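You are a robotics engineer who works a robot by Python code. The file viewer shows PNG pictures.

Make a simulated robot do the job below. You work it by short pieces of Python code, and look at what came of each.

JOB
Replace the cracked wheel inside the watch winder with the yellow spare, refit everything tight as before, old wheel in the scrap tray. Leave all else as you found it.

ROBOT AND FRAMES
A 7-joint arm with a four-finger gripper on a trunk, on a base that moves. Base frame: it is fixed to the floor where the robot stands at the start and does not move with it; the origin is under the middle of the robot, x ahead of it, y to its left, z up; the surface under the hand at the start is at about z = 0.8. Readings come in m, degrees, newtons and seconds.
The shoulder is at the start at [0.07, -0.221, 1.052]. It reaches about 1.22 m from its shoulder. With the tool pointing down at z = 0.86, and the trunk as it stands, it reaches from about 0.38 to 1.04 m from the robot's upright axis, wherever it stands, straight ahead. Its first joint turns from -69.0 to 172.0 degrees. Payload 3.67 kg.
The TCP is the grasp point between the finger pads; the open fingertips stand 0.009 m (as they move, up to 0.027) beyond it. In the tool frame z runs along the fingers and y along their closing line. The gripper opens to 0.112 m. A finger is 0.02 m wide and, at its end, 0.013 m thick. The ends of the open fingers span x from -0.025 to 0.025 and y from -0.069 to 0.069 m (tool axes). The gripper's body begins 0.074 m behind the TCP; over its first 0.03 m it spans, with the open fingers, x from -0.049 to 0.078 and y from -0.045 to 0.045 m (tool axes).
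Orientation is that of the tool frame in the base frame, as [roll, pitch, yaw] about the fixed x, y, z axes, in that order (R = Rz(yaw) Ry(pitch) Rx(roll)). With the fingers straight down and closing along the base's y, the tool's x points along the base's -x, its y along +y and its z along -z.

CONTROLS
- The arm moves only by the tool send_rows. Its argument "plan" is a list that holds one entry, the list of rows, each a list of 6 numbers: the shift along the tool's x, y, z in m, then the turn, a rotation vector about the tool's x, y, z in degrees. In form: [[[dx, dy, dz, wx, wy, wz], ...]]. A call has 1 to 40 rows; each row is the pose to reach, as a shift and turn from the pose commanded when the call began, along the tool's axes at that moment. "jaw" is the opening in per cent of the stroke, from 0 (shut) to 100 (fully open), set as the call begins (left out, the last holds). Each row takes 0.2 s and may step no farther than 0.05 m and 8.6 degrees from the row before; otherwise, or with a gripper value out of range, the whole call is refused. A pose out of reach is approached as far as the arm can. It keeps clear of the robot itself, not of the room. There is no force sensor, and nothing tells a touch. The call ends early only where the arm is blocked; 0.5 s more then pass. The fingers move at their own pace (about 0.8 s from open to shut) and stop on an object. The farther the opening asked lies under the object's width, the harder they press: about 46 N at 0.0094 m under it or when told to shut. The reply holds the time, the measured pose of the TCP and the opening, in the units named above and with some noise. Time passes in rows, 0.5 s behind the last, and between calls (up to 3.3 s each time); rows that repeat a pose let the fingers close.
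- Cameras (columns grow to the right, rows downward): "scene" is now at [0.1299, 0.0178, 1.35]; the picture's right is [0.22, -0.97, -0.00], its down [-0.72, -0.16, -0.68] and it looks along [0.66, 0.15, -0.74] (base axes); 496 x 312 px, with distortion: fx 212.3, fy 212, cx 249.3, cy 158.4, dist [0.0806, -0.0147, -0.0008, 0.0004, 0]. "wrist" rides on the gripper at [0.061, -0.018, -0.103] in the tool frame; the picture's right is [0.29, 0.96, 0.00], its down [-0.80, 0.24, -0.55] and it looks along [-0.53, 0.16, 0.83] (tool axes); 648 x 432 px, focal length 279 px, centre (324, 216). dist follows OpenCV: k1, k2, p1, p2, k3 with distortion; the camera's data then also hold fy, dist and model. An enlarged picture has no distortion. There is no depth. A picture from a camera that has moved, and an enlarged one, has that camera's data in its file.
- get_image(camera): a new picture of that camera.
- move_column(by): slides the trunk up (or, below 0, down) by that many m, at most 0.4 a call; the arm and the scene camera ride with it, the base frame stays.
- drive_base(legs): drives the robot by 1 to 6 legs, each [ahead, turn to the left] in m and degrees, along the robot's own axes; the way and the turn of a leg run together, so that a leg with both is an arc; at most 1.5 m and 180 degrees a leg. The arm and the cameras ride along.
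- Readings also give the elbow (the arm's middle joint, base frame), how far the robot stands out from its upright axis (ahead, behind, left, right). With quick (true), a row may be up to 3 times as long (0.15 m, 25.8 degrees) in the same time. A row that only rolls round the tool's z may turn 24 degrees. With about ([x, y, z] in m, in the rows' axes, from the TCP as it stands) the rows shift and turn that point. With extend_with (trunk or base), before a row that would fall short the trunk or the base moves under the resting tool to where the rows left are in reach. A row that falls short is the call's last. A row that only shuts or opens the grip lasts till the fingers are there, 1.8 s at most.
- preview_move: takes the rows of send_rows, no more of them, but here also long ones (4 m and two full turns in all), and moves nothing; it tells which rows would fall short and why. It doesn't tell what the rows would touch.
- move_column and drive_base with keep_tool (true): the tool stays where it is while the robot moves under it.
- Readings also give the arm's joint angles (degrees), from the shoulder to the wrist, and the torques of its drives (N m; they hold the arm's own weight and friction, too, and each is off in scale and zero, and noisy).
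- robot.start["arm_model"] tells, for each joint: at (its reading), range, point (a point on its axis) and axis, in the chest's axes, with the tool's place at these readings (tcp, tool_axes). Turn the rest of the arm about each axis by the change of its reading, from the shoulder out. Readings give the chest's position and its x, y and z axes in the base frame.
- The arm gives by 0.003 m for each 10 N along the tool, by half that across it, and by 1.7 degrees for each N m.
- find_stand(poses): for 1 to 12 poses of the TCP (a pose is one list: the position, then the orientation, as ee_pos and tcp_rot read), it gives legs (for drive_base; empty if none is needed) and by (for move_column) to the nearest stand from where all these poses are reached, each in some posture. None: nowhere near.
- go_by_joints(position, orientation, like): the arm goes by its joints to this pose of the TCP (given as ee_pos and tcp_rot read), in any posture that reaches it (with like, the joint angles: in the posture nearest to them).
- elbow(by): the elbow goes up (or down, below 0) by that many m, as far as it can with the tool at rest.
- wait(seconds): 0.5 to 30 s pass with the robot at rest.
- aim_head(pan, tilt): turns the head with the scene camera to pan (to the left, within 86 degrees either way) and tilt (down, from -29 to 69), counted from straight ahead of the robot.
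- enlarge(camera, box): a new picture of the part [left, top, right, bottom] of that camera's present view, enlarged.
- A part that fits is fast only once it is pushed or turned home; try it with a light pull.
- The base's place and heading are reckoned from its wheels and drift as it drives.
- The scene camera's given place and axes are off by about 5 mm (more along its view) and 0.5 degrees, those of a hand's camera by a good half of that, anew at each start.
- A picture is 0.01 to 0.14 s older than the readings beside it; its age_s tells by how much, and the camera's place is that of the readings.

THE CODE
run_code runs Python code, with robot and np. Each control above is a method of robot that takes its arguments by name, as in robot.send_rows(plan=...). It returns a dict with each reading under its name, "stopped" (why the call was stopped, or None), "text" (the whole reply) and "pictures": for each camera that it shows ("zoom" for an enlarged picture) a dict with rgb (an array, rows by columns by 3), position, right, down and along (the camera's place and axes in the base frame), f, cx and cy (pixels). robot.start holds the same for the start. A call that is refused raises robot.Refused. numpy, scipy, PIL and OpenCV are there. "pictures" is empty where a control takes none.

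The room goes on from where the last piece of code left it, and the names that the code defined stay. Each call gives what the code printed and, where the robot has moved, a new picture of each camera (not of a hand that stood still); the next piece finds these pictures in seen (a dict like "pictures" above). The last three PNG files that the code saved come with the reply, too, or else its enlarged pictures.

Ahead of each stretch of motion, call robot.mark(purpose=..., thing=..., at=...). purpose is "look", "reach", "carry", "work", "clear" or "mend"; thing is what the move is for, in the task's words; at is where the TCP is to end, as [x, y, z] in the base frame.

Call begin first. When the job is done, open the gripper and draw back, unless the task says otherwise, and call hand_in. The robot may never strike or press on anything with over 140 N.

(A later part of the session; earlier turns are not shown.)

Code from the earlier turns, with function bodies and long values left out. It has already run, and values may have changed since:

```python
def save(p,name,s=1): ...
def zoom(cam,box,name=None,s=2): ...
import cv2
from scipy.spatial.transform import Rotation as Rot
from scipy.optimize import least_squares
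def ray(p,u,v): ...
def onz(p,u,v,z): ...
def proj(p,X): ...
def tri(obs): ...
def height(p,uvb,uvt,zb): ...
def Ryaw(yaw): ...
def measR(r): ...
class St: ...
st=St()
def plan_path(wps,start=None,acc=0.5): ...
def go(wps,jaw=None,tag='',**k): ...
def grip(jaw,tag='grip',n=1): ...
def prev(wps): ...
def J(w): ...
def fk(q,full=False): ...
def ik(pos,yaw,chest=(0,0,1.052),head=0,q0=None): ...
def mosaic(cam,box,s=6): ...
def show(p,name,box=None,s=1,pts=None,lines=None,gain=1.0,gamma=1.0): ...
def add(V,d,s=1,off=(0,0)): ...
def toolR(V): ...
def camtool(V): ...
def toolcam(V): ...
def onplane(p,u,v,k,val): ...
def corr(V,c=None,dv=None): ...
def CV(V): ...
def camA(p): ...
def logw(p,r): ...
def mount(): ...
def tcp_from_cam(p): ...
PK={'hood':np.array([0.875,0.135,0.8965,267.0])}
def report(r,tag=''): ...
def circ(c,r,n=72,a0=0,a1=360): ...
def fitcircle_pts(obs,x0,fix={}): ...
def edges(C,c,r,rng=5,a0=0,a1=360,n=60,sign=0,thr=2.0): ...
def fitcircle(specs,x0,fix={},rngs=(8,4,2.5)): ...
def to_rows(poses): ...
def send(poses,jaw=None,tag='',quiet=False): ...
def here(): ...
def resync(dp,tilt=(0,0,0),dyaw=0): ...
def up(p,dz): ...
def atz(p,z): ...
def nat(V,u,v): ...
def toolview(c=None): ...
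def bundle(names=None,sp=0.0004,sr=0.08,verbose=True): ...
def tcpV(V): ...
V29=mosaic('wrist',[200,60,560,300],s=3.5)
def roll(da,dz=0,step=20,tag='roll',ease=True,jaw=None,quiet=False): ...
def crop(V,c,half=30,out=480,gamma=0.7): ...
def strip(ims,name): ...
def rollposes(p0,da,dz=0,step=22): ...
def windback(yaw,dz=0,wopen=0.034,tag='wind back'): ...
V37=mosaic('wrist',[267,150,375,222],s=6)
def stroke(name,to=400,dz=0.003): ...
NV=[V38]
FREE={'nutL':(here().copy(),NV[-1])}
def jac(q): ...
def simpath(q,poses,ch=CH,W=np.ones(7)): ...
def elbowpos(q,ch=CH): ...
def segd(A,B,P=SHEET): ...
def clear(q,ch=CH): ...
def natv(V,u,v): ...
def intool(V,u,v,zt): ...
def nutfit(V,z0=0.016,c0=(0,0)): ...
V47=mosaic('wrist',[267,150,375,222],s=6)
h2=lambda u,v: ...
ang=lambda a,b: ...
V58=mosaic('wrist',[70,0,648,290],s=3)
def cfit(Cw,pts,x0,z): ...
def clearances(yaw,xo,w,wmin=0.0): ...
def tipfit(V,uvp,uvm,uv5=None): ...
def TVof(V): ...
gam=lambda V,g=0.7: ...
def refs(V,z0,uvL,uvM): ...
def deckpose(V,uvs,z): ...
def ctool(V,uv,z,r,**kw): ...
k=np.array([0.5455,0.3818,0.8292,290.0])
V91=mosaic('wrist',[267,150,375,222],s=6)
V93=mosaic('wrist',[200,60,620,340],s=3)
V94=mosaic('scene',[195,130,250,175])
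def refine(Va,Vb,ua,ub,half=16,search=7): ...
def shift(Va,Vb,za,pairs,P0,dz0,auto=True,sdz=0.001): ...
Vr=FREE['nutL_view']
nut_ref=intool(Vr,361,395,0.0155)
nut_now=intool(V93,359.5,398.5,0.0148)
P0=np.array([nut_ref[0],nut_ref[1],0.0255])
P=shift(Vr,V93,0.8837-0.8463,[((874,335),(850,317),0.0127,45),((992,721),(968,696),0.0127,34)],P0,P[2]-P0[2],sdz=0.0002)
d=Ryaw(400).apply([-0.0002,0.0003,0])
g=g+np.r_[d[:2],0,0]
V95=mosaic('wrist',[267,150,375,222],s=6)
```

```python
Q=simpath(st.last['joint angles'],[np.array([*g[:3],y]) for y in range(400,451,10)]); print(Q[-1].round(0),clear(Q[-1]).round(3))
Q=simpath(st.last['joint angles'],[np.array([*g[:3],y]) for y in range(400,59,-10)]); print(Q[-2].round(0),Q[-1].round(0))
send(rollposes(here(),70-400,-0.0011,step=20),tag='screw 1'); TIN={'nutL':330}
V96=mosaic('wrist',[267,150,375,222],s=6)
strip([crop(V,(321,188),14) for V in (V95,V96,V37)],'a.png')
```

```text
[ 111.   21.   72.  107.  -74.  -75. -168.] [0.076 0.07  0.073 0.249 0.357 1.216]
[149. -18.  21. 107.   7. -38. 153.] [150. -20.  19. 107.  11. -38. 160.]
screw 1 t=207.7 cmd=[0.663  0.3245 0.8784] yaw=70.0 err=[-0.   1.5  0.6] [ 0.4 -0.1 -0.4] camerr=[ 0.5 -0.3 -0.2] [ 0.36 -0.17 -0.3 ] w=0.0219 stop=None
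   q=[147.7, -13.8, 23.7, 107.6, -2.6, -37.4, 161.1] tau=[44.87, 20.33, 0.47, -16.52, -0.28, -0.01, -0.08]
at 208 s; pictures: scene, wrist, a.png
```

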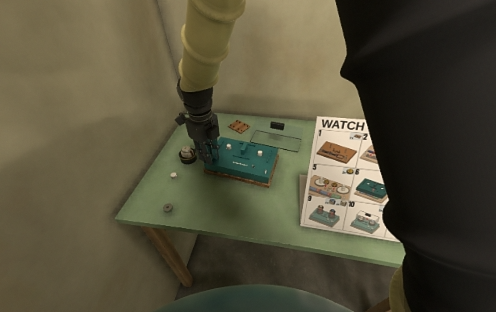

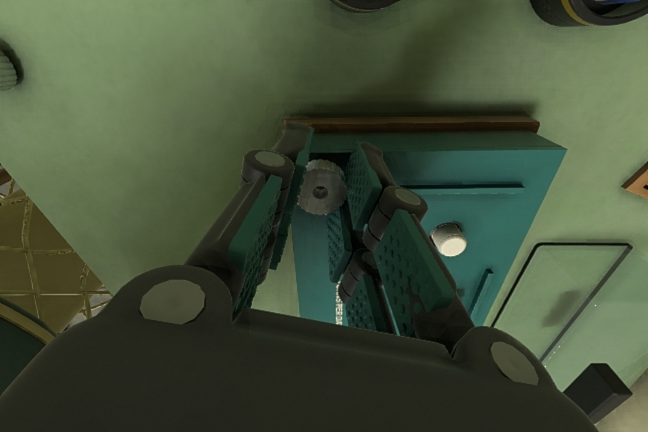

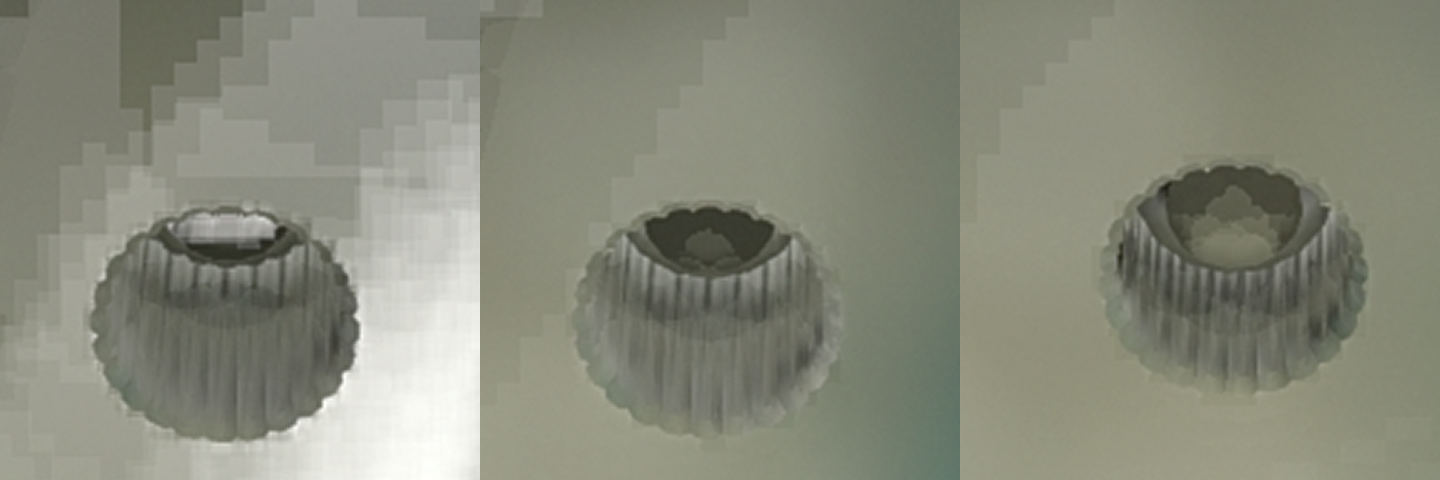

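```python
def screwin(name,frm,to,z0,jaw=0):
    p=here(); P=[p]+rollposes(p,frm-st.yaw,z0-p[2])
    send(P,jaw=J(0.033),tag='wind forward')
    grip(jaw,name+' grip')
    Va=mosaic('wrist',[267,150,375,222],s=6)
    send(rollposes(here(),to-frm,(to-frm)/360*0.001,step=20),tag=name+' screw'); TIN[name]+=frm-to; print('   total',TIN[name])
    return Va,mosaic('wrist',[267,150,375,222],s=6)
SL=[screwin('nutL',442,68,0.8782) for i in range(2)]
strip([crop(V,(321,188),14,out=360) for V in (SL[0][1],SL[1][1],V37,V29)],'a.png')
V=mosaic('scene',[195,125,290,195]); show(V,'b.png',s=2)
```

```text
wind forward t=212.1 cmd=[0.663  0.3245 0.8782] yaw=442.0 err=[-0.1  0.3 -1. ] [-0.1  0.1  0.3] camerr=[-0.2 -0.4  0.2] [0.02 0.06 0.3 ] w=0.0332 stop=None
   q=[108.8, 21.8, 73.5, 107.3, -75.7, -76.4, -159.6] tau=[58.55, -3.17, 18.78, -8.23, 0.07, 0.22, 0.06]
nutL grip t=212.6 cmd=[0.663  0.3245 0.8782] yaw=442.0 err=[0.2 0.1 0. ] [ 0.  -0.  -0.2] camerr=[-0.1 -0.6 -1.7] [ 0.01  0.02 -0.26] w=0.0227 stop=None
   q=[108.8, 21.8, 73.5, 107.4, -75.7, -76.3, -159.0] tau=[58.15, -1.29, 18.6, -8.9, -0.14, 0.0, 0.0]
nutL screw t=217.0 cmd=[0.663  0.3245 0.8772] yaw=68.0 err=[-1.1  0.9 -1.1] [ 0.2  0.1 -0.2] camerr=[-0.2 -0.1 -2. ] [ 0.18  0.01 -0.17] w=0.022 stop=None
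   q=[147.1, -13.1, 24.4, 107.5, -4.7, -37.5, 164.8] tau=[46.89, 19.81, 2.14, -18.46, -0.19, 0.15, -0.08]
   total 704
wind forward t=221.5 cmd=[0.663  0.3245 0.8782] yaw=442.0 err=[ 1.   0.3 -0.8] [-0.1 -0.1  0. ] camerr=[ 1.4 -1.3  0.8] [ 0.02 -0.1  -0.09] w=0.0336 stop=None
   q=[108.9, 21.9, 73.7, 107.3, -75.6, -76.6, -159.2] tau=[57.82, -2.31, 18.89, -7.73, 0.08, 0.3, 0.1]
nutL grip t=222.0 cmd=[0.663  0.3245 0.8782] yaw=442.0 err=[ 0.6  0.7 -1.2] [-0.1 -0.1  0.1] camerr=[ 0.1 -1.  -0. ] [-0.11 -0.14  0.04] w=0.0233 stop=None
   q=[108.9, 21.9, 73.7, 107.4, -75.7, -76.5, -159.2] tau=[56.98, -2.18, 19.08, -8.69, 0.06, -0.12, 0.1]
nutL screw t=226.4 cmd=[0.663  0.3245 0.8772] yaw=68.0 err=[ 0.2  0.5 -1.1] [ 0.2  0.  -0.3] camerr=[-0.1 -0.4 -1.4] [ 0.08 -0.02 -0.18] w=0.0233 stop=None
   q=[146.6, -12.2, 25.1, 107.5, -6.8, -37.5, 166.5] tau=[48.78, 18.58, 1.51, -20.32, -0.16, 1.11, 0.0]
   total 1078
at 226 s; pictures: scene, wrist, a.png, b.png
```

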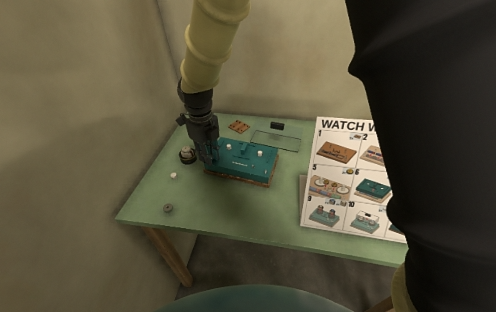

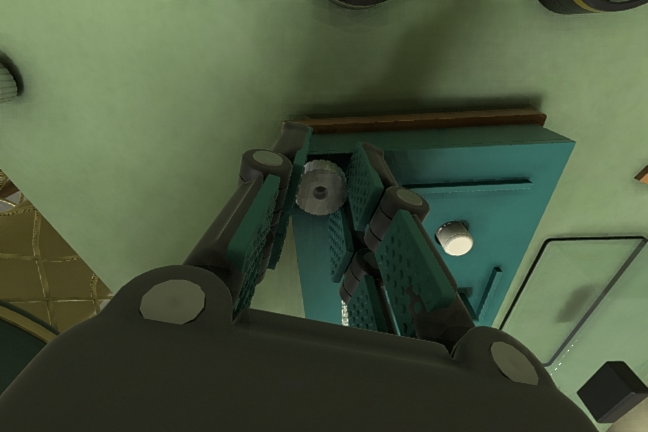

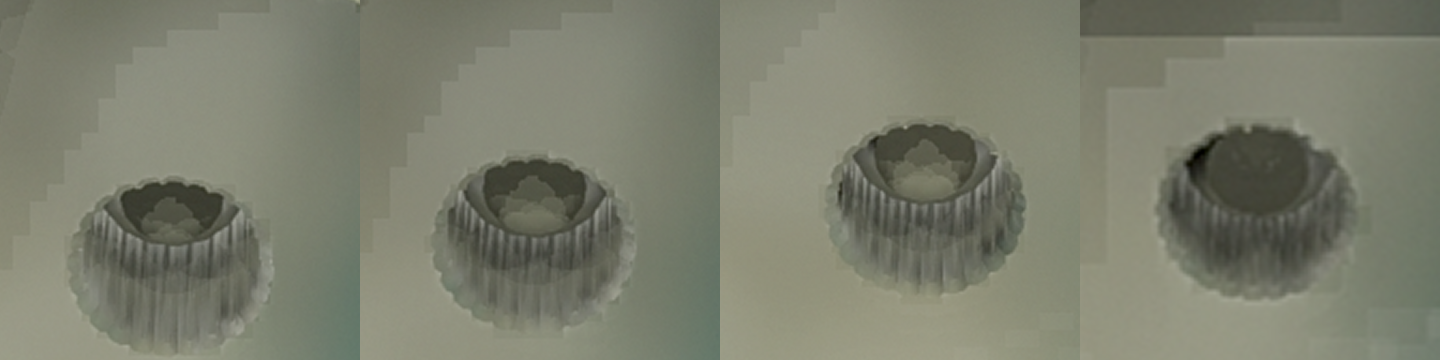

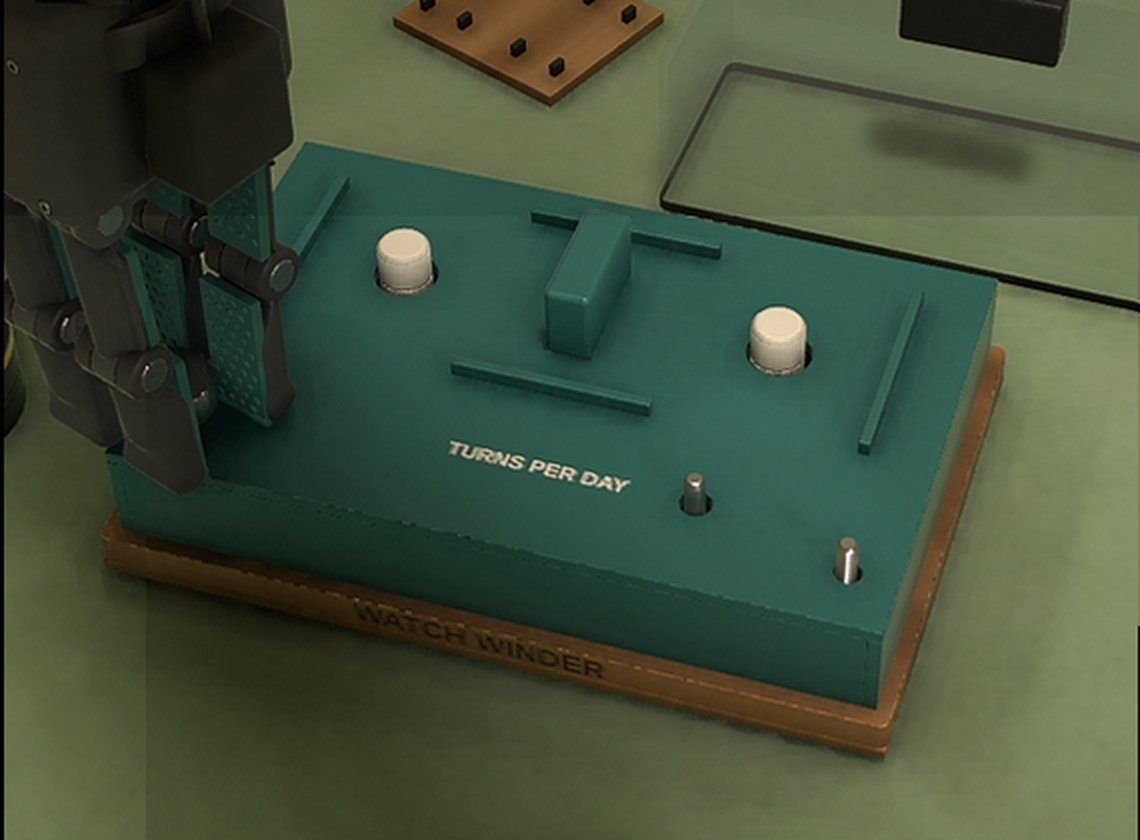

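```python
Va,Vb=screwin('nutL',442,157,0.8782)
def step(da,name):
    r=send([here()+[0,0,0,da/2],here()+[0,0,0,da]],tag='t',quiet=True); TIN[name]-=da
    e=(measR(r)*Ryaw(st.yaw).inv()).as_rotvec(degrees=True)
    print(f"yaw {st.yaw:.0f} total {TIN[name]:.0f} tau7 {r['joint torques'][6]} yawerr {e[2]:.2f} q7 {r['joint angles'][6]} w {r['gripper_width']}"); return r['joint torques'][6],e[2]
t7=st.last['joint torques'][6]
while abs(t7)<0.3 and st.yaw>72:
    t7,ey=step(-12,'nutL')
Vc=mosaic('wrist',[267,150,375,222],s=6)
strip([crop(V,(321,185),32) for V in (Va,Vb,Vc)],'c.png')
strip([crop(V,(321,188),14) for V in (Vb,Vc,V29)],'a.png')
V=mosaic('scene',[195,125,290,195]); show(V,'b.png',s=2)
```

```text
wind forward t=230.9 cmd=[0.663  0.3245 0.8782] yaw=442.0 err=[ 0.1  0.2 -0.4] [-0.  -0.1  0. ] camerr=[-0.2 -1.4  0.4] [-0.03 -0.07  0.1 ] w=0.0331 stop=None
   q=[108.7, 22.0, 74.1, 107.4, -75.8, -76.9, -159.2] tau=[57.66, -1.33, 18.66, -8.53, 0.03, 0.3, 0.06]
nutL grip t=231.4 cmd=[0.663  0.3245 0.8782] yaw=442.0 err=[ 0.2  0.2 -0.7] [0.  0.  0.1] camerr=[-0.  -1.5  0.1] [-0.01  0.04  0.14] w=0.022 stop=None
   q=[108.6, 22.0, 74.1, 107.4, -75.7, -76.9, -159.3] tau=[57.09, -0.47, 18.79, -9.19, -0.08, -0.03, -0.01]
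nutL screw t=235.1 cmd=[0.663  0.3245 0.8774] yaw=157.0 err=[ 0.4  0.7 -0.9] [ 0.2 -0.1  0. ] camerr=[-0.1 -0.6 -0.6] [ 0.16 -0.05 -0.11] w=0.022 stop=None
   q=[136.6, 3.7, 39.8, 107.5, -41.4, -46.0, 105.3] tau=[52.48, 6.42, 10.31, -14.08, 0.26, -0.21, 0.02]
   total 1363
yaw 145 total 1375 tau7 -0.1 yawerr -0.00 q7 114.0 w 0.022
yaw 133 total 1387 tau7 -0.07 yawerr -0.10 q7 123.1 w 0.022
yaw 121 total 1399 tau7 -0.03 yawerr -0.10 q7 131.8 w 0.022
yaw 109 total 1411 tau7 -0.01 yawerr -0.20 q7 140.4 w 0.022
yaw 97 total 1423 tau7 -0.04 yawerr -0.20 q7 148.8 w 0.022
yaw 85 total 1435 tau7 -0.05 yawerr -0.20 q7 156.4 w 0.022
yaw 73 total 1447 tau7 0.03 yawerr -0.00 q7 164.7 w 0.022
yaw 61 total 1459 tau7 -0.13 yawerr 0.10 q7 171.2 w 0.022
at 241 s; pictures: scene, wrist, c.png, a.png, b.png
```

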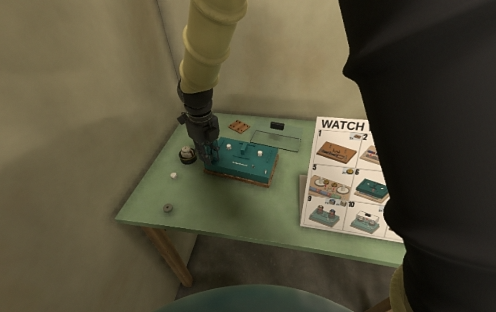

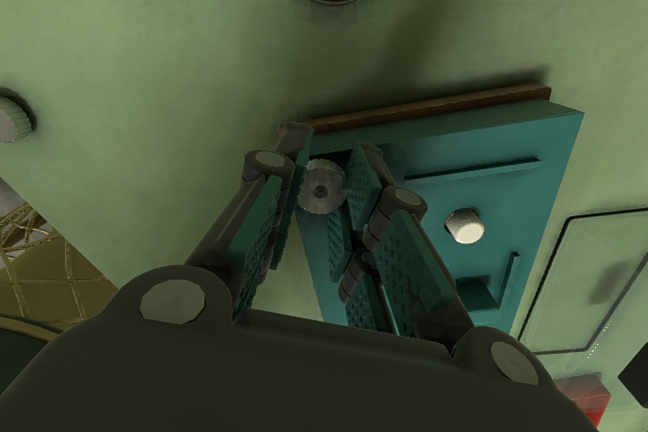

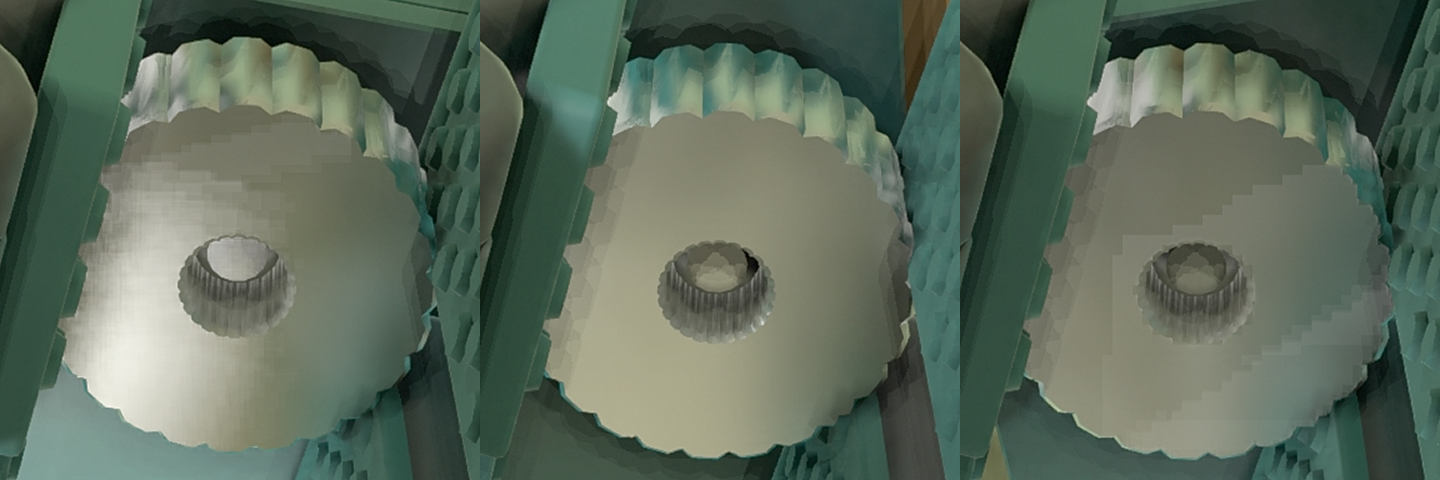

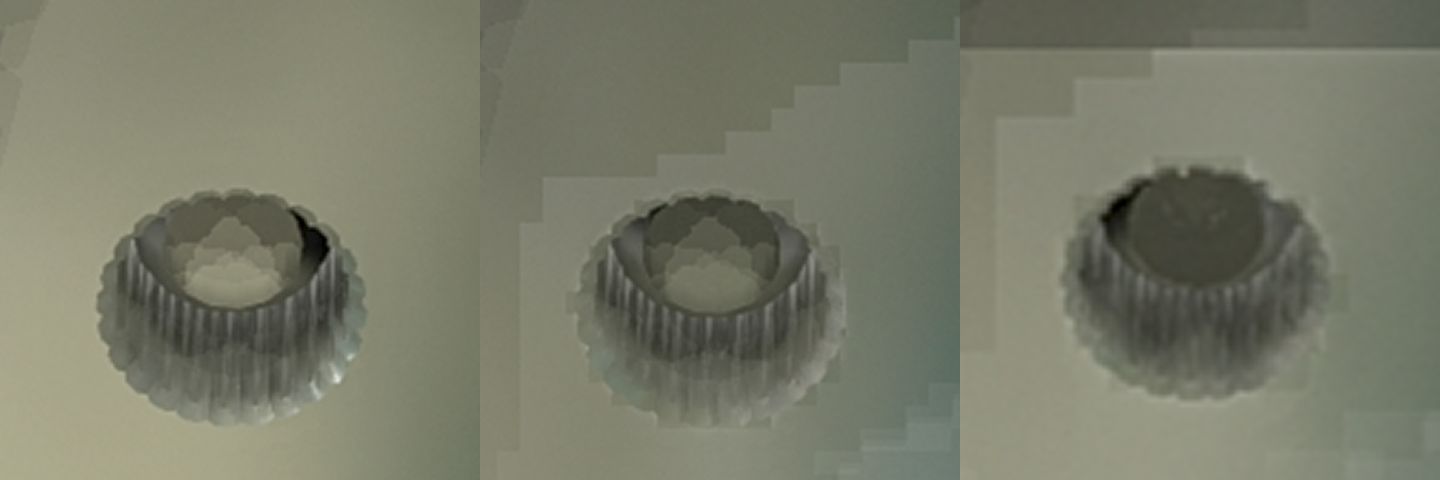

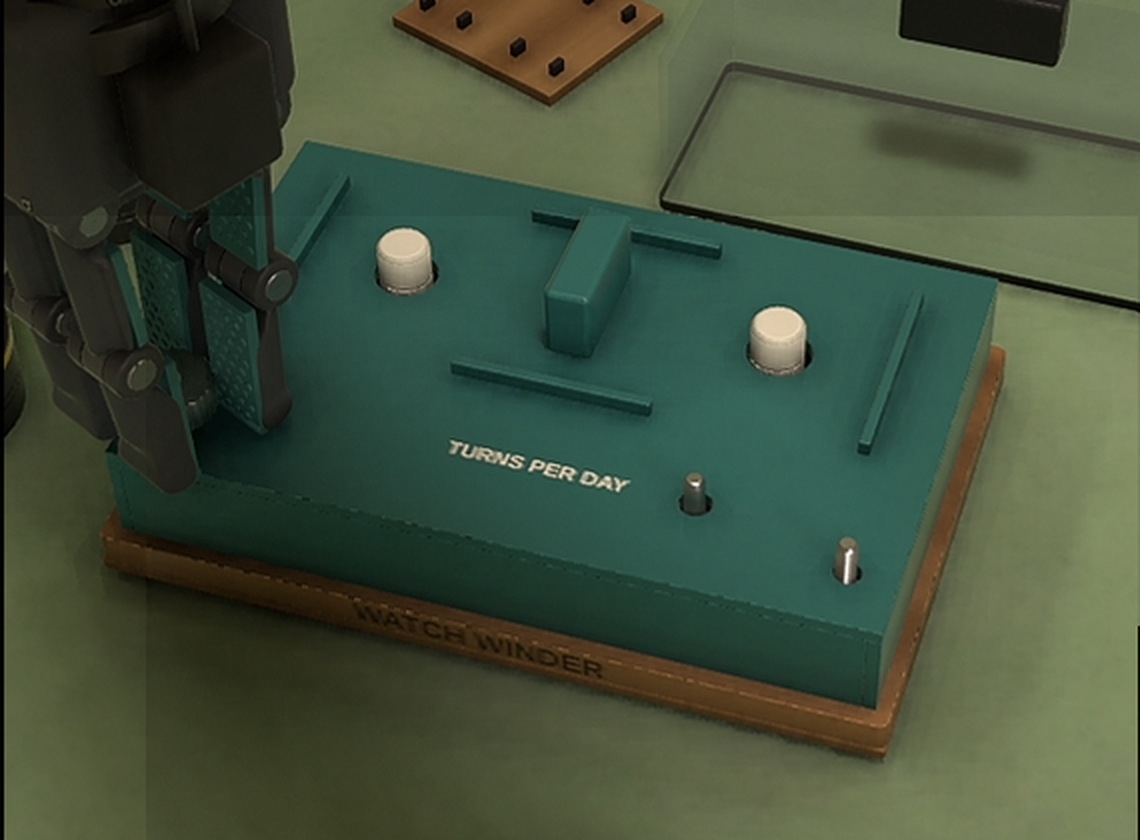

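```python
p=here(); send([p]+rollposes(p,240-st.yaw),jaw=J(0.033),tag='wind forward')
grip(0,'nutL grip')
Va=mosaic('wrist',[267,150,375,222],s=6); t7=0; n=0
while abs(t7)<0.25 and n<5:
    t7,ey=step(-8,'nutL'); n+=1
Vc=mosaic('wrist',[267,150,375,222],s=6)
strip([crop(V,(321,185),32) for V in (Va,Vc)],'c.png')
strip([crop(V,(321,188),14) for V in (Va,Vc,V47)],'a.png')
V=mosaic('scene',[195,125,290,195]); show(V,'b.png',s=2)
```

```text
wind forward t=243.6 cmd=[0.663  0.3245 0.8774] yaw=240.0 err=[ 0.4  0.4 -0.8] [0.1 0.2 0.3] camerr=[ 0.2 -1.9 -0.4] [0.16 0.05 0.26] w=0.033 stop=None
   q=[126.6, 13.3, 52.5, 107.4, -58.6, -57.4, 33.9] tau=[53.87, 0.51, 14.8, -13.73, 0.03, 0.27, 0.12]
nutL grip t=244.1 cmd=[0.663  0.3245 0.8774] yaw=240.0 err=[-0.   0.5 -1. ] [ 0.4  0.1 -0.2] camerr=[-0.8 -2.4 -1. ] [ 0.2   0.08 -0.09] w=0.0221 stop=None
   q=[126.7, 13.3, 52.5, 107.5, -58.5, -57.2, 34.3] tau=[53.07, 0.9, 14.54, -12.02, 0.19, -0.25, 0.1]
yaw 232 total 1467 tau7 0.11 yawerr 0.60 q7 40.7 w 0.0221
yaw 224 total 1475 tau7 0.49 yawerr 0.80 q7 47.9 w 0.0221
at 245 s; pictures: scene, wrist, c.png, a.png, b.png
```

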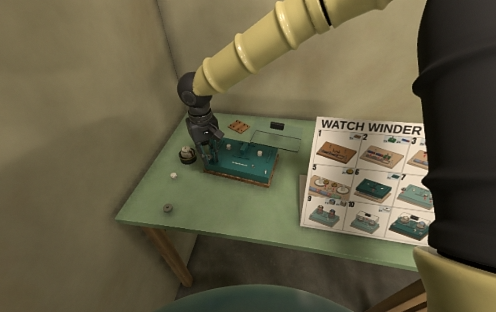

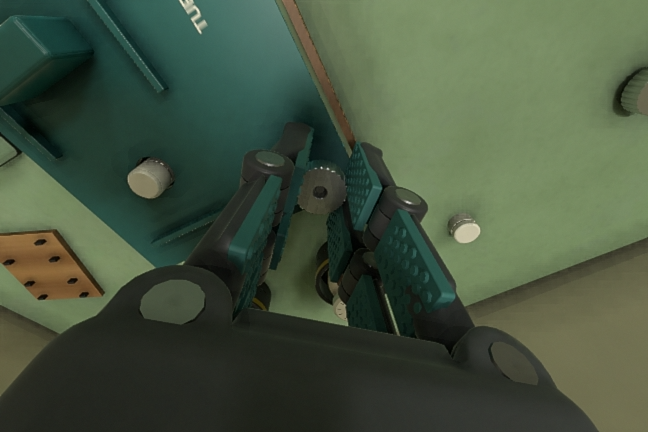

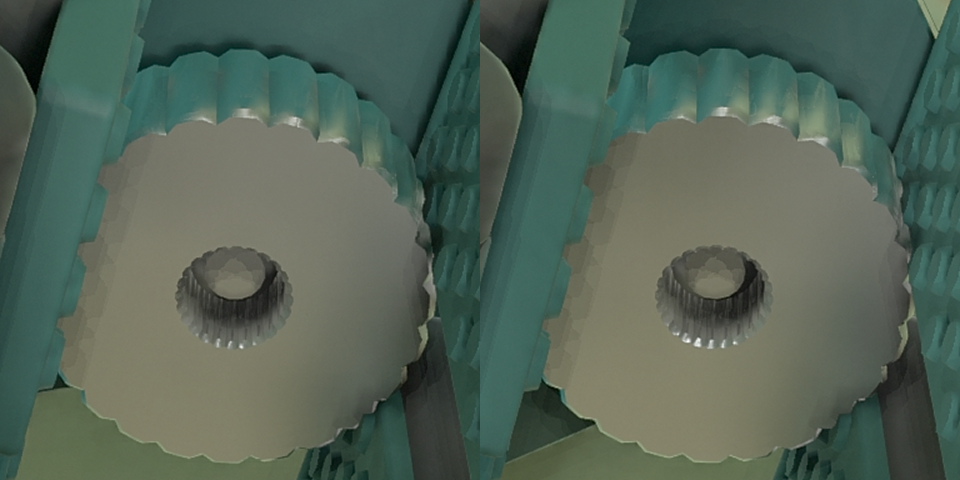

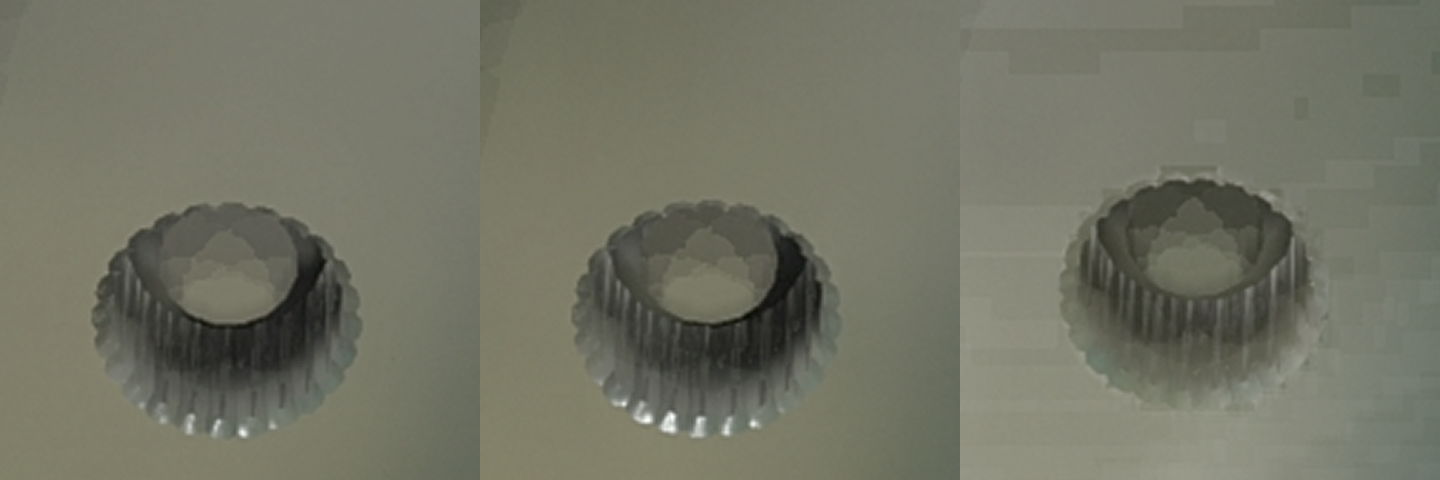

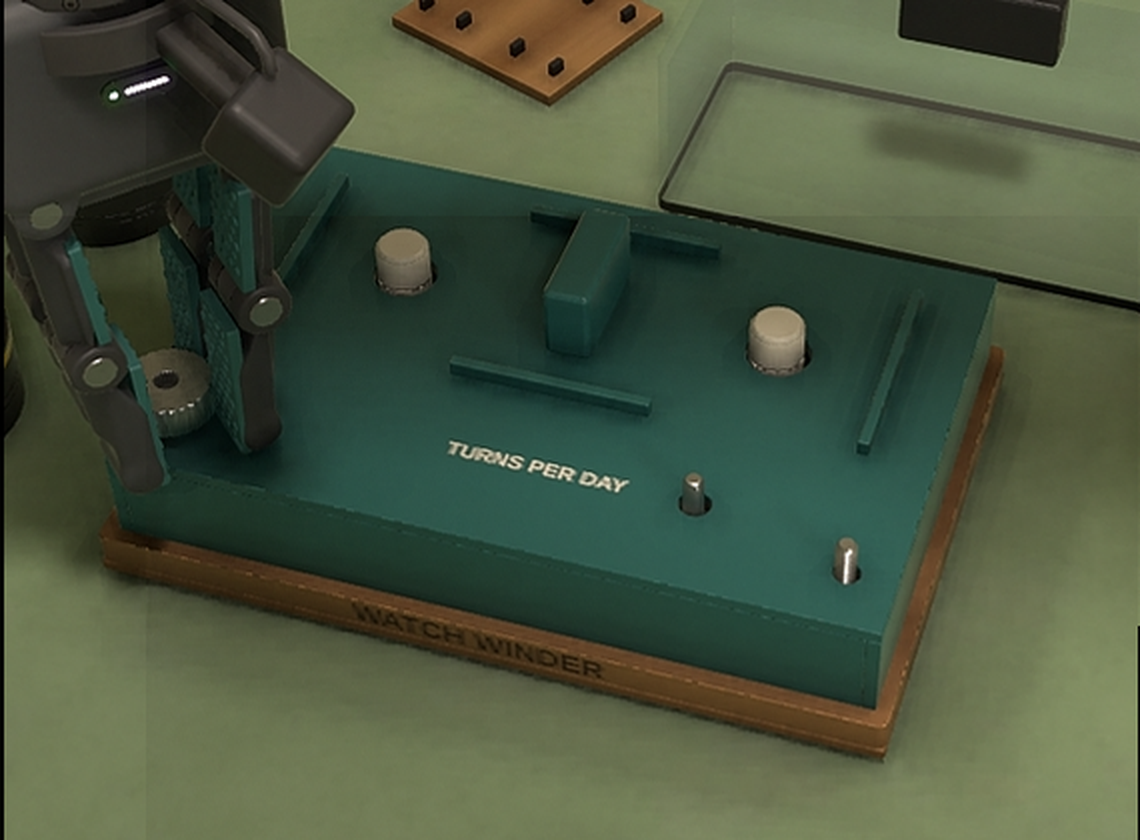

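```python
t7,ey=step(-3,'nutL')
if abs(t7)<0.9: t7,ey=step(-3,'nutL')
Vd=mosaic('wrist',[267,150,375,222],s=6)
strip([crop(V,(321,185),32) for V in (Va,Vc,Vd)],'c.png')
V2_=mosaic('scene',[195,125,290,195]); show(V2_,'b.png',s=2)
```

```text
yaw 221 total 1478 tau7 0.47 yawerr 0.70 q7 50.4 w 0.0221
yaw 218 total 1481 tau7 0.42 yawerr 0.60 q7 53.2 w 0.0221
at 247 s; pictures: scene, wrist, c.png, b.png
```

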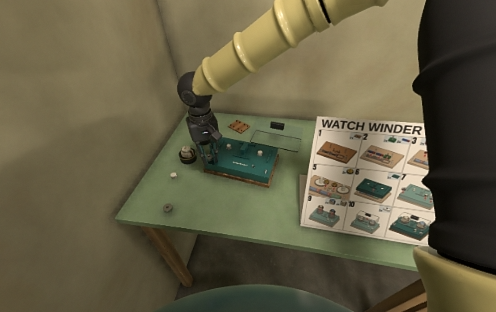

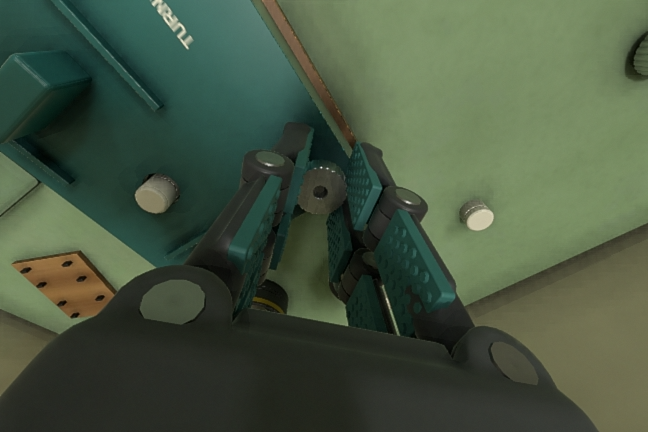

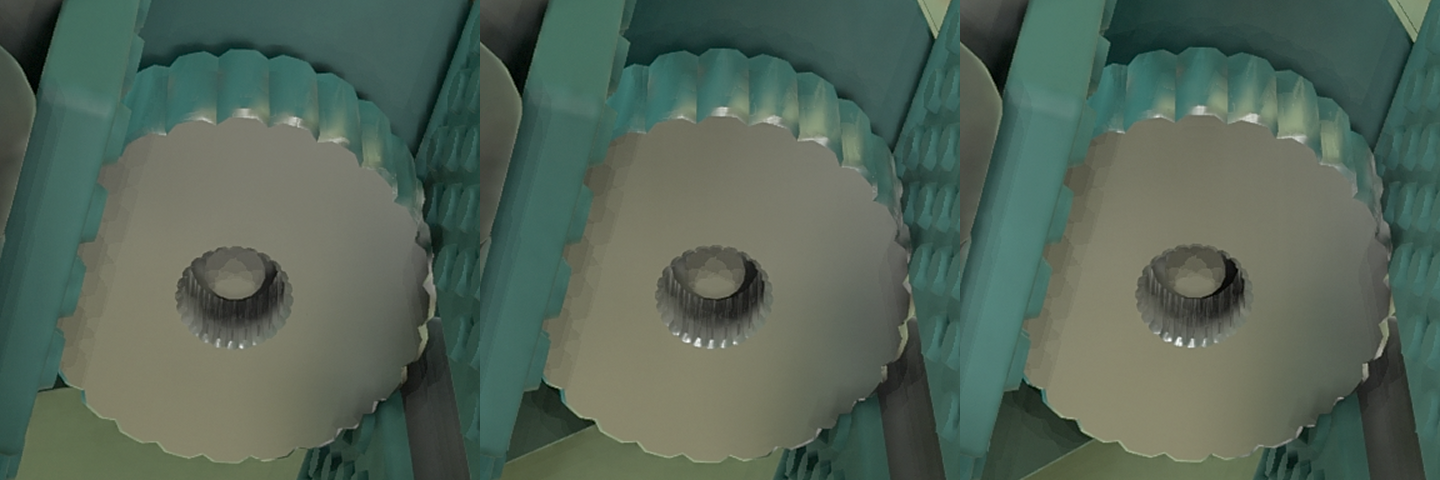

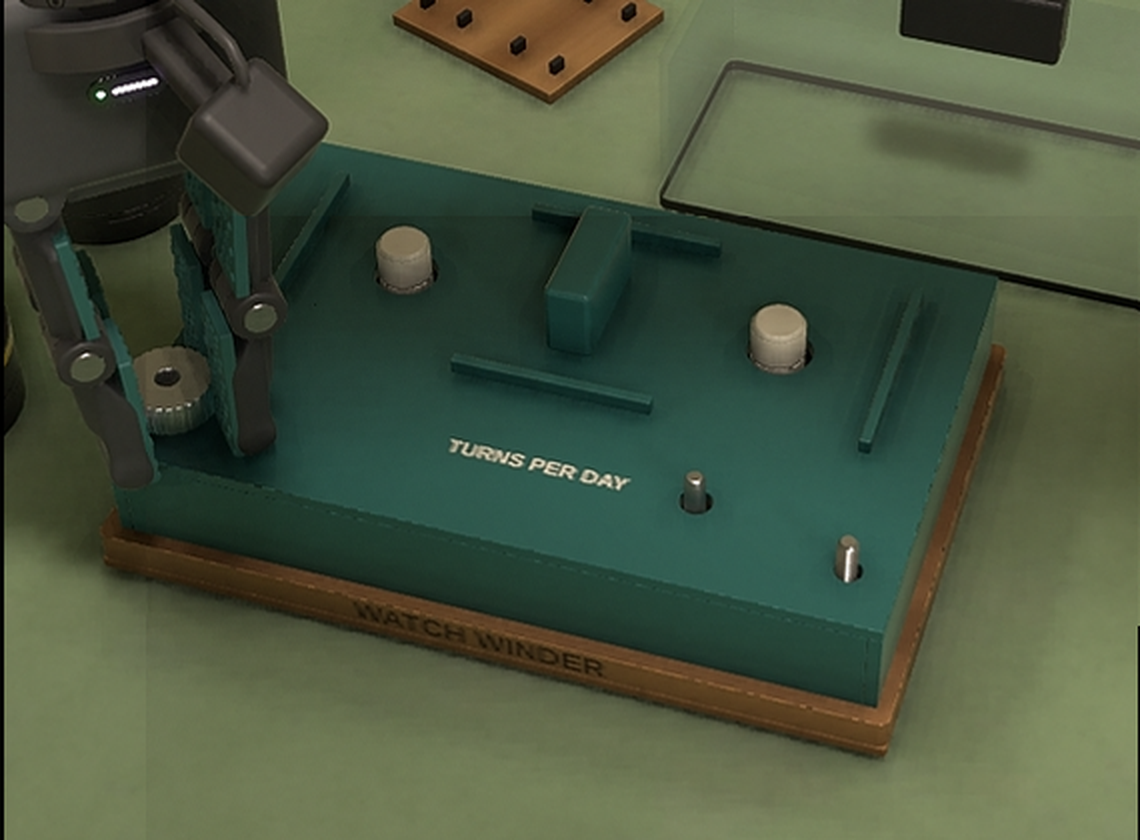

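```python
Vs=[Vd]
for i in range(3):
    t7,ey=step(-5,'nutL'); Vs.append(mosaic('wrist',[267,150,375,222],s=6)); print('    ',st.last['joint torques'])
    if abs(t7)>0.8: break
strip([crop(V,(321,185),32,out=360) for V in Vs],'c.png')
V2_=mosaic('scene',[195,125,290,195]); show(V2_,'b.png',s=2)
```

```text
yaw 213 total 1486 tau7 0.72 yawerr 1.00 q7 57.0 w 0.0221
     [56.05, 4.85, 13.59, -16.2, 0.17, 0.33, 0.72]
yaw 208 total 1491 tau7 0.72 yawerr 1.30 q7 61.0 w 0.0221
     [54.69, 5.07, 13.09, -15.34, 0.29, 0.31, 0.72]
yaw 203 total 1496 tau7 0.88 yawerr 1.20 q7 65.5 w 0.0223
     [55.16, 4.99, 13.22, -15.52, 0.26, 0.18, 0.88]
at 249 s; pictures: scene, wrist, c.png, b.png
```

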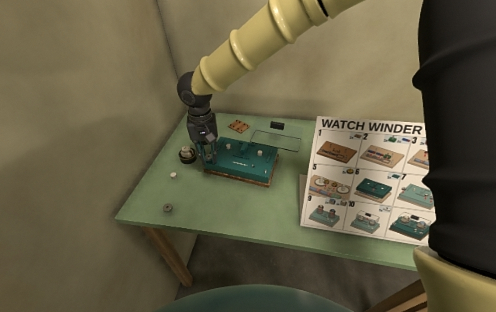

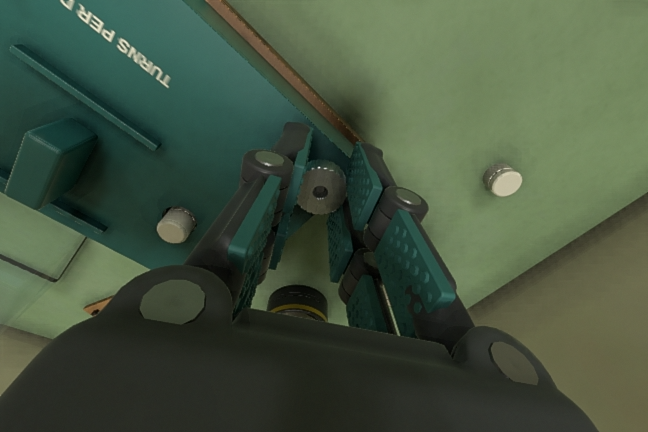

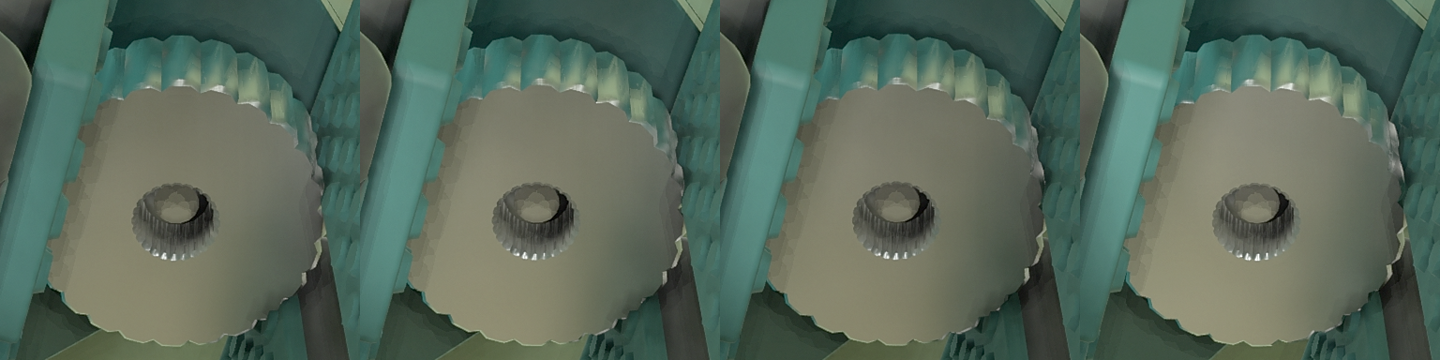

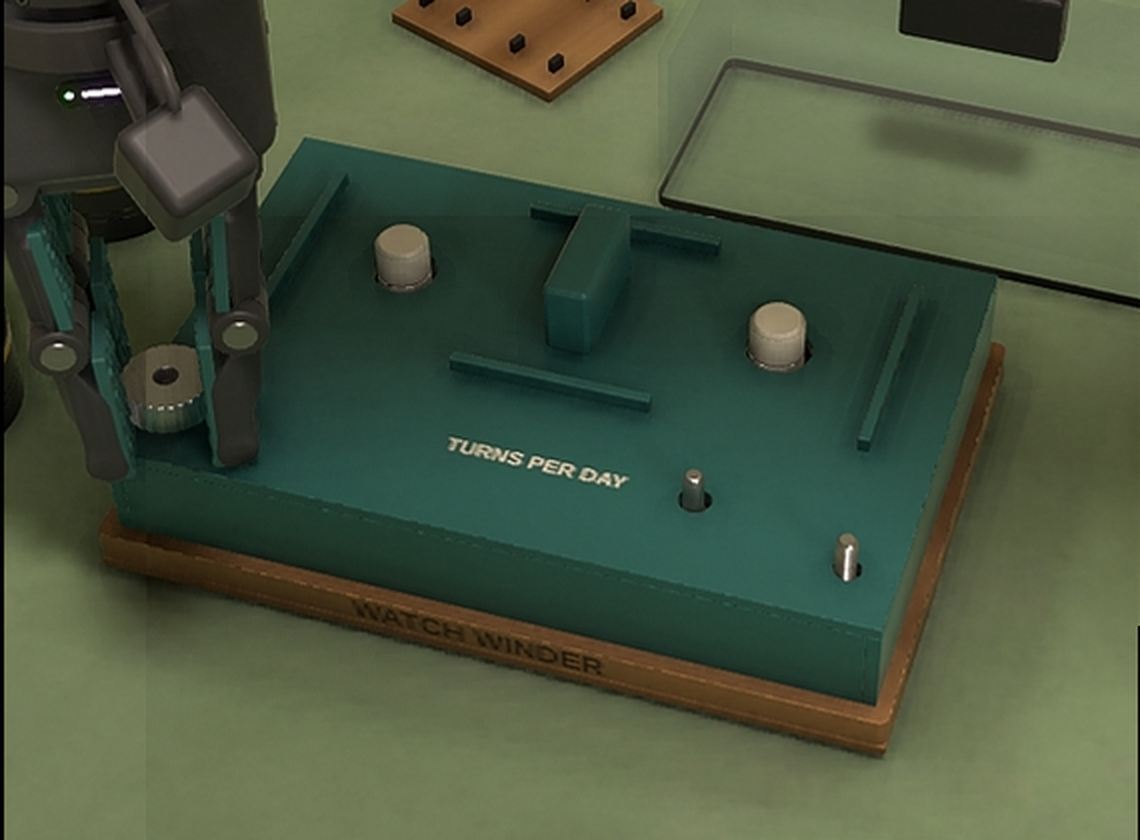

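```python
robot.mark(purpose='clear',thing='left nut',at=list(atz(here(),0.9)[:3]))
grip(J(0.036),'nutL release'); h=here()
VL=mosaic('wrist',[267,150,375,222],s=6)
k=np.array([0.4787,0.3820,0.8292,300.0]); PK['nutR']=k
robot.mark(purpose='reach',thing='right nut',at=list(k[:3]))
go([(*atz(h,0.892),0.08,0.0),(h[0]-0.012,h[1]+0.004,0.91,217,0.15,0.012),(k[0],k[1],0.885,290,0.18,0.02),(*up(k,0.02),0.1,0),(*k,0.05)],tag='at nutR')
V97=mosaic('wrist',[267,150,375,222],s=6)
strip([crop(V,(321,185),32) for V in (VL,V91,V97)],'a.png')
V98=mosaic('scene',[195,125,290,195]); show(V98,'b.png',s=2)
```

```text
nutL release t=249.4 cmd=[0.663  0.3245 0.8774] yaw=203.0 err=[ 0.1 -0.6 -0.8] [0.1 0.  0.3] camerr=[-0.2 -2.2  0.3] [0.03 0.21 0.35] w=0.0356 stop=None
   q=[131.2, 9.5, 46.9, 107.3, -51.6, -52.4, 66.2] tau=[53.35, 2.84, 12.76, -14.64, 0.08, 0.31, 0.02]
at nutR t=253.2 cmd=[0.4787 0.382  0.8292] yaw=300.0 err=[ 0.3  1.4 -0.5] [0.1 0.2 0. ] camerr=[-0.5 -0.3 -1. ] [ 0.1   0.22 -0.07] w=0.0356 stop=None
   q=[119.8, 3.0, 63.9, 115.2, -69.4, -57.4, 0.7] tau=[50.04, 7.36, 15.93, -10.23, -0.09, 0.31, 0.06]
at 253 s; pictures: scene, wrist, a.png, b.png
```

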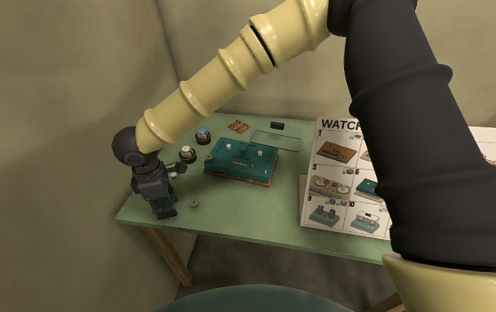

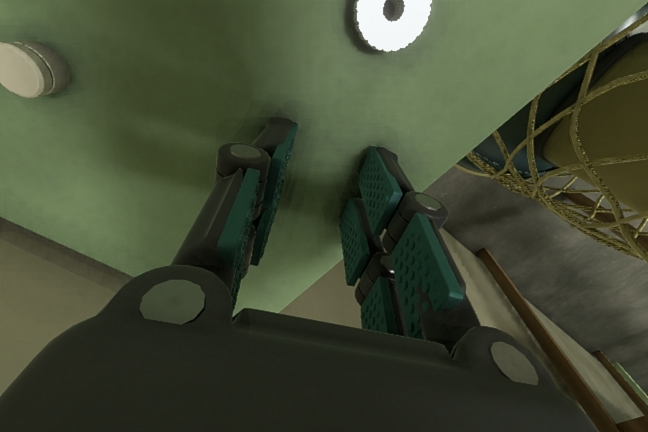

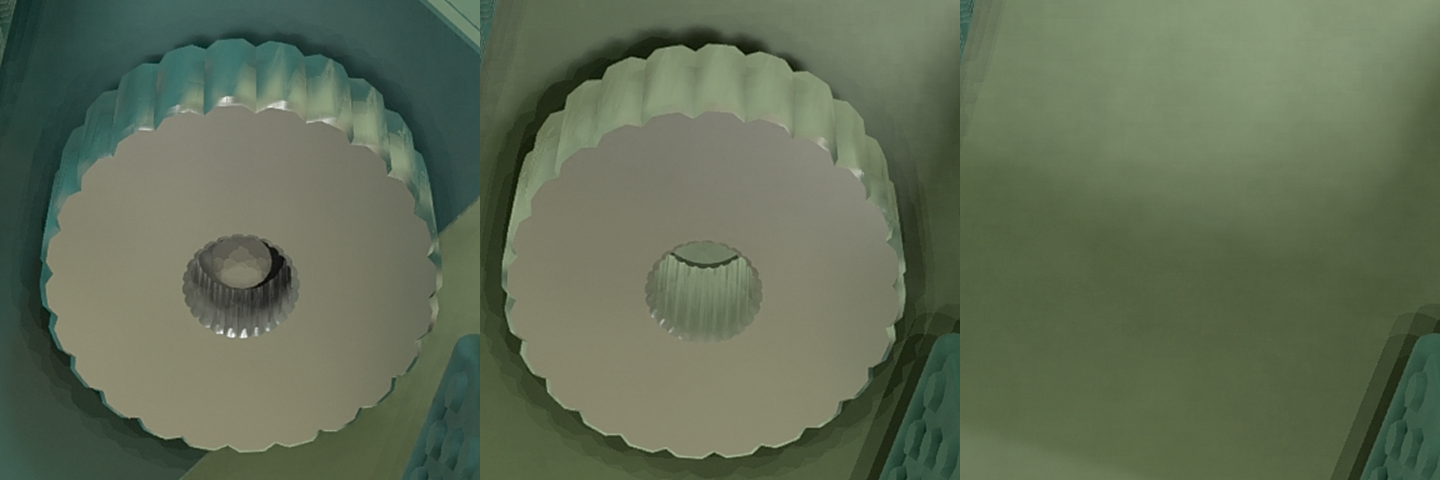

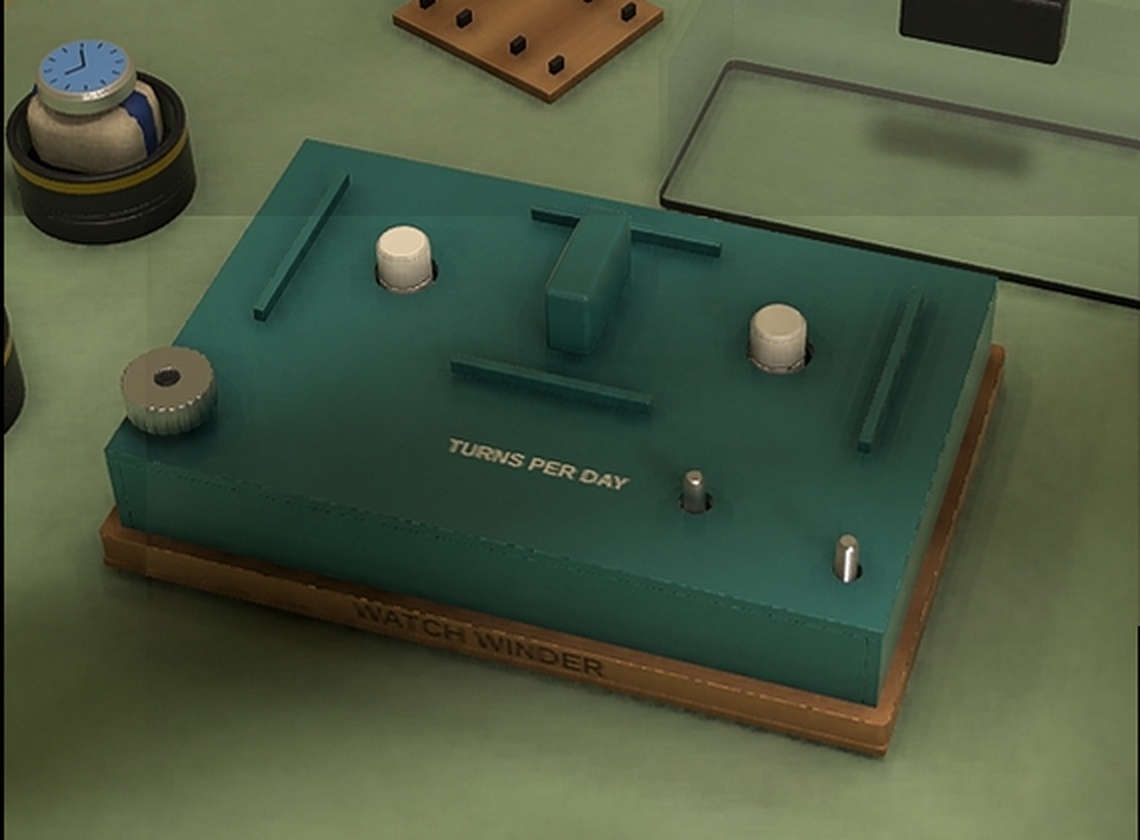

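```python
V99=mosaic('wrist',[330,0,460,72],s=6); show(V99,'a.png',gamma=1.3)
V100=mosaic('scene',[140,175,223,227]); show(V100,'b.png',s=2.5)
C=CV(V100); Sn=corr(dict(seen['scene'],cam='scene'))
print('before (scene px 167,207)',onz(Sn,167.3,207,0.8135),' now',onz(Sn,194.5,202.5,0.8135))
print('from V58',onz(CV(V58),1212/.8,479/.8,0.8135))
for t in st.log[-3:]: print(t[0],t[3]['text'])
P=plan_path([(*atz(h,0.892),0.08,0.0),(h[0]-0.012,h[1]+0.004,0.91,217,0.15,0.012),(k[0],k[1],0.885,290,0.18,0.02),(*up(k,0.02),0.1,0),(*k,0.05)],start=h); print(P[-9:])
```

```text
before (scene px 167,207) [0.4784 0.3796 0.8135]  now [0.5126 0.3107 0.8135]
from V58 [0.5462 0.3801 0.8135]
t t: 248.9
ee_pos: [0.6632, 0.3253, 0.8762]
tcp_rot: [179.9, -0.1, -155.8]
gripper_width: 0.0223
joint angles: [131.0, 9.5, 47.0, 107.3, -51.8, -52.5, 65.5]
joint torques: [55.16, 4.99, 13.22, -15.52, 0.26, 0.18, 0.88]
elbow: [0.6365, -0.0726, 1.372]
joints allow a turn about the tool's z of: [140.0, -250.0]
trunk travel left (down, up): [-0.5, 0.34]
robot x, y, heading: [0.0902, 0.0165, 21.7]
stands out: [0.71, 0.28, 0.3, 0.364]
chest position: [0.0862, 0.0164, 1.0514]
chest axes: [[0.9307, 0.3659, -0.0001], [-0.3659, 0.9307, -0.0001], [0.0, 0.0001, 1.0]]
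head pan, tilt: [-6.0, 45.0]
nutL release t: 249.4
ee_pos: [0.6631, 0.3239, 0.8766]
tcp_rot: [179.9, 0.0, -156.7]
gripper_width: 0.0356
joint angles: [131.2, 9.5, 46.9, 107.3, -51.6, -52.4, 66.2]
joint torques: [53.35, 2.84, 12.76, -14.64, 0.08, 0.31, 0.02]
elbow: [0.6302, -0.069, 1.3717]
joints allow a turn about the tool's z of: [140.0, -250.0]
trunk travel left (down, up): [-0.5, 0.34]
robot x, y, heading: [0.0902, 0.0165, 21.7]
stands out: [0.71, 0.28, 0.3, 0.364]
chest position: [0.0864, 0.0162, 1.0515]
chest axes: [[0.9307, 0.3657, -0.0002], [-0.3657, 0.9307, 0.0002], [0.0003, -0.0001, 1.0]]
head pan, tilt: [-6.0, 45.0]
at nutR t: 253.2
ee_pos: [0.479, 0.3834, 0.8287]
tcp_rot: [179.9, 0.2, -60.0]
gripper_width: 0.0356
joint angles: [119.8, 3.0, 63.9, 115.2, -69.4, -57.4, 0.7]
joint torques: [50.04, 7.36, 15.93, -10.23, -0.09, 0.31, 0.06]
elbow: [0.6619, 0.0149, 1.2981]
joints allow a turn about the tool's z of: [160.0, -170.0]
trunk travel left (down, up): [-0.5, 0.34]
robot x, y, heading: [0.0902, 0.0165, 21.7]
stands out: [0.614, 0.28, 0.3, 0.309]
chest position: [0.0864, 0.0162, 1.0521]
chest axes: [[0.9307, 0.3659, -0.0003], [-0.3659, 0.9307, 0.0002], [0.0004, 0.0, 1.0]]
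head pan, tilt: [-6.0, 45.0]
[[  0.5481   0.3605   0.8951 260.6194]
 [  0.5297   0.3662   0.8924 268.3919]
 [  0.5114   0.3719   0.8897 276.1645]
 [  0.4932   0.3775   0.8868 283.937 ]
 [  0.4805   0.3815   0.8766 291.6736]
 [  0.4787   0.382    0.8582 297.4859]
 [  0.4787   0.382    0.847  300.    ]
 [  0.4787   0.382    0.8373 300.    ]
 [  0.4787   0.382    0.8292 300.    ]]
at 253 s; pictures: a.png, b.png
```

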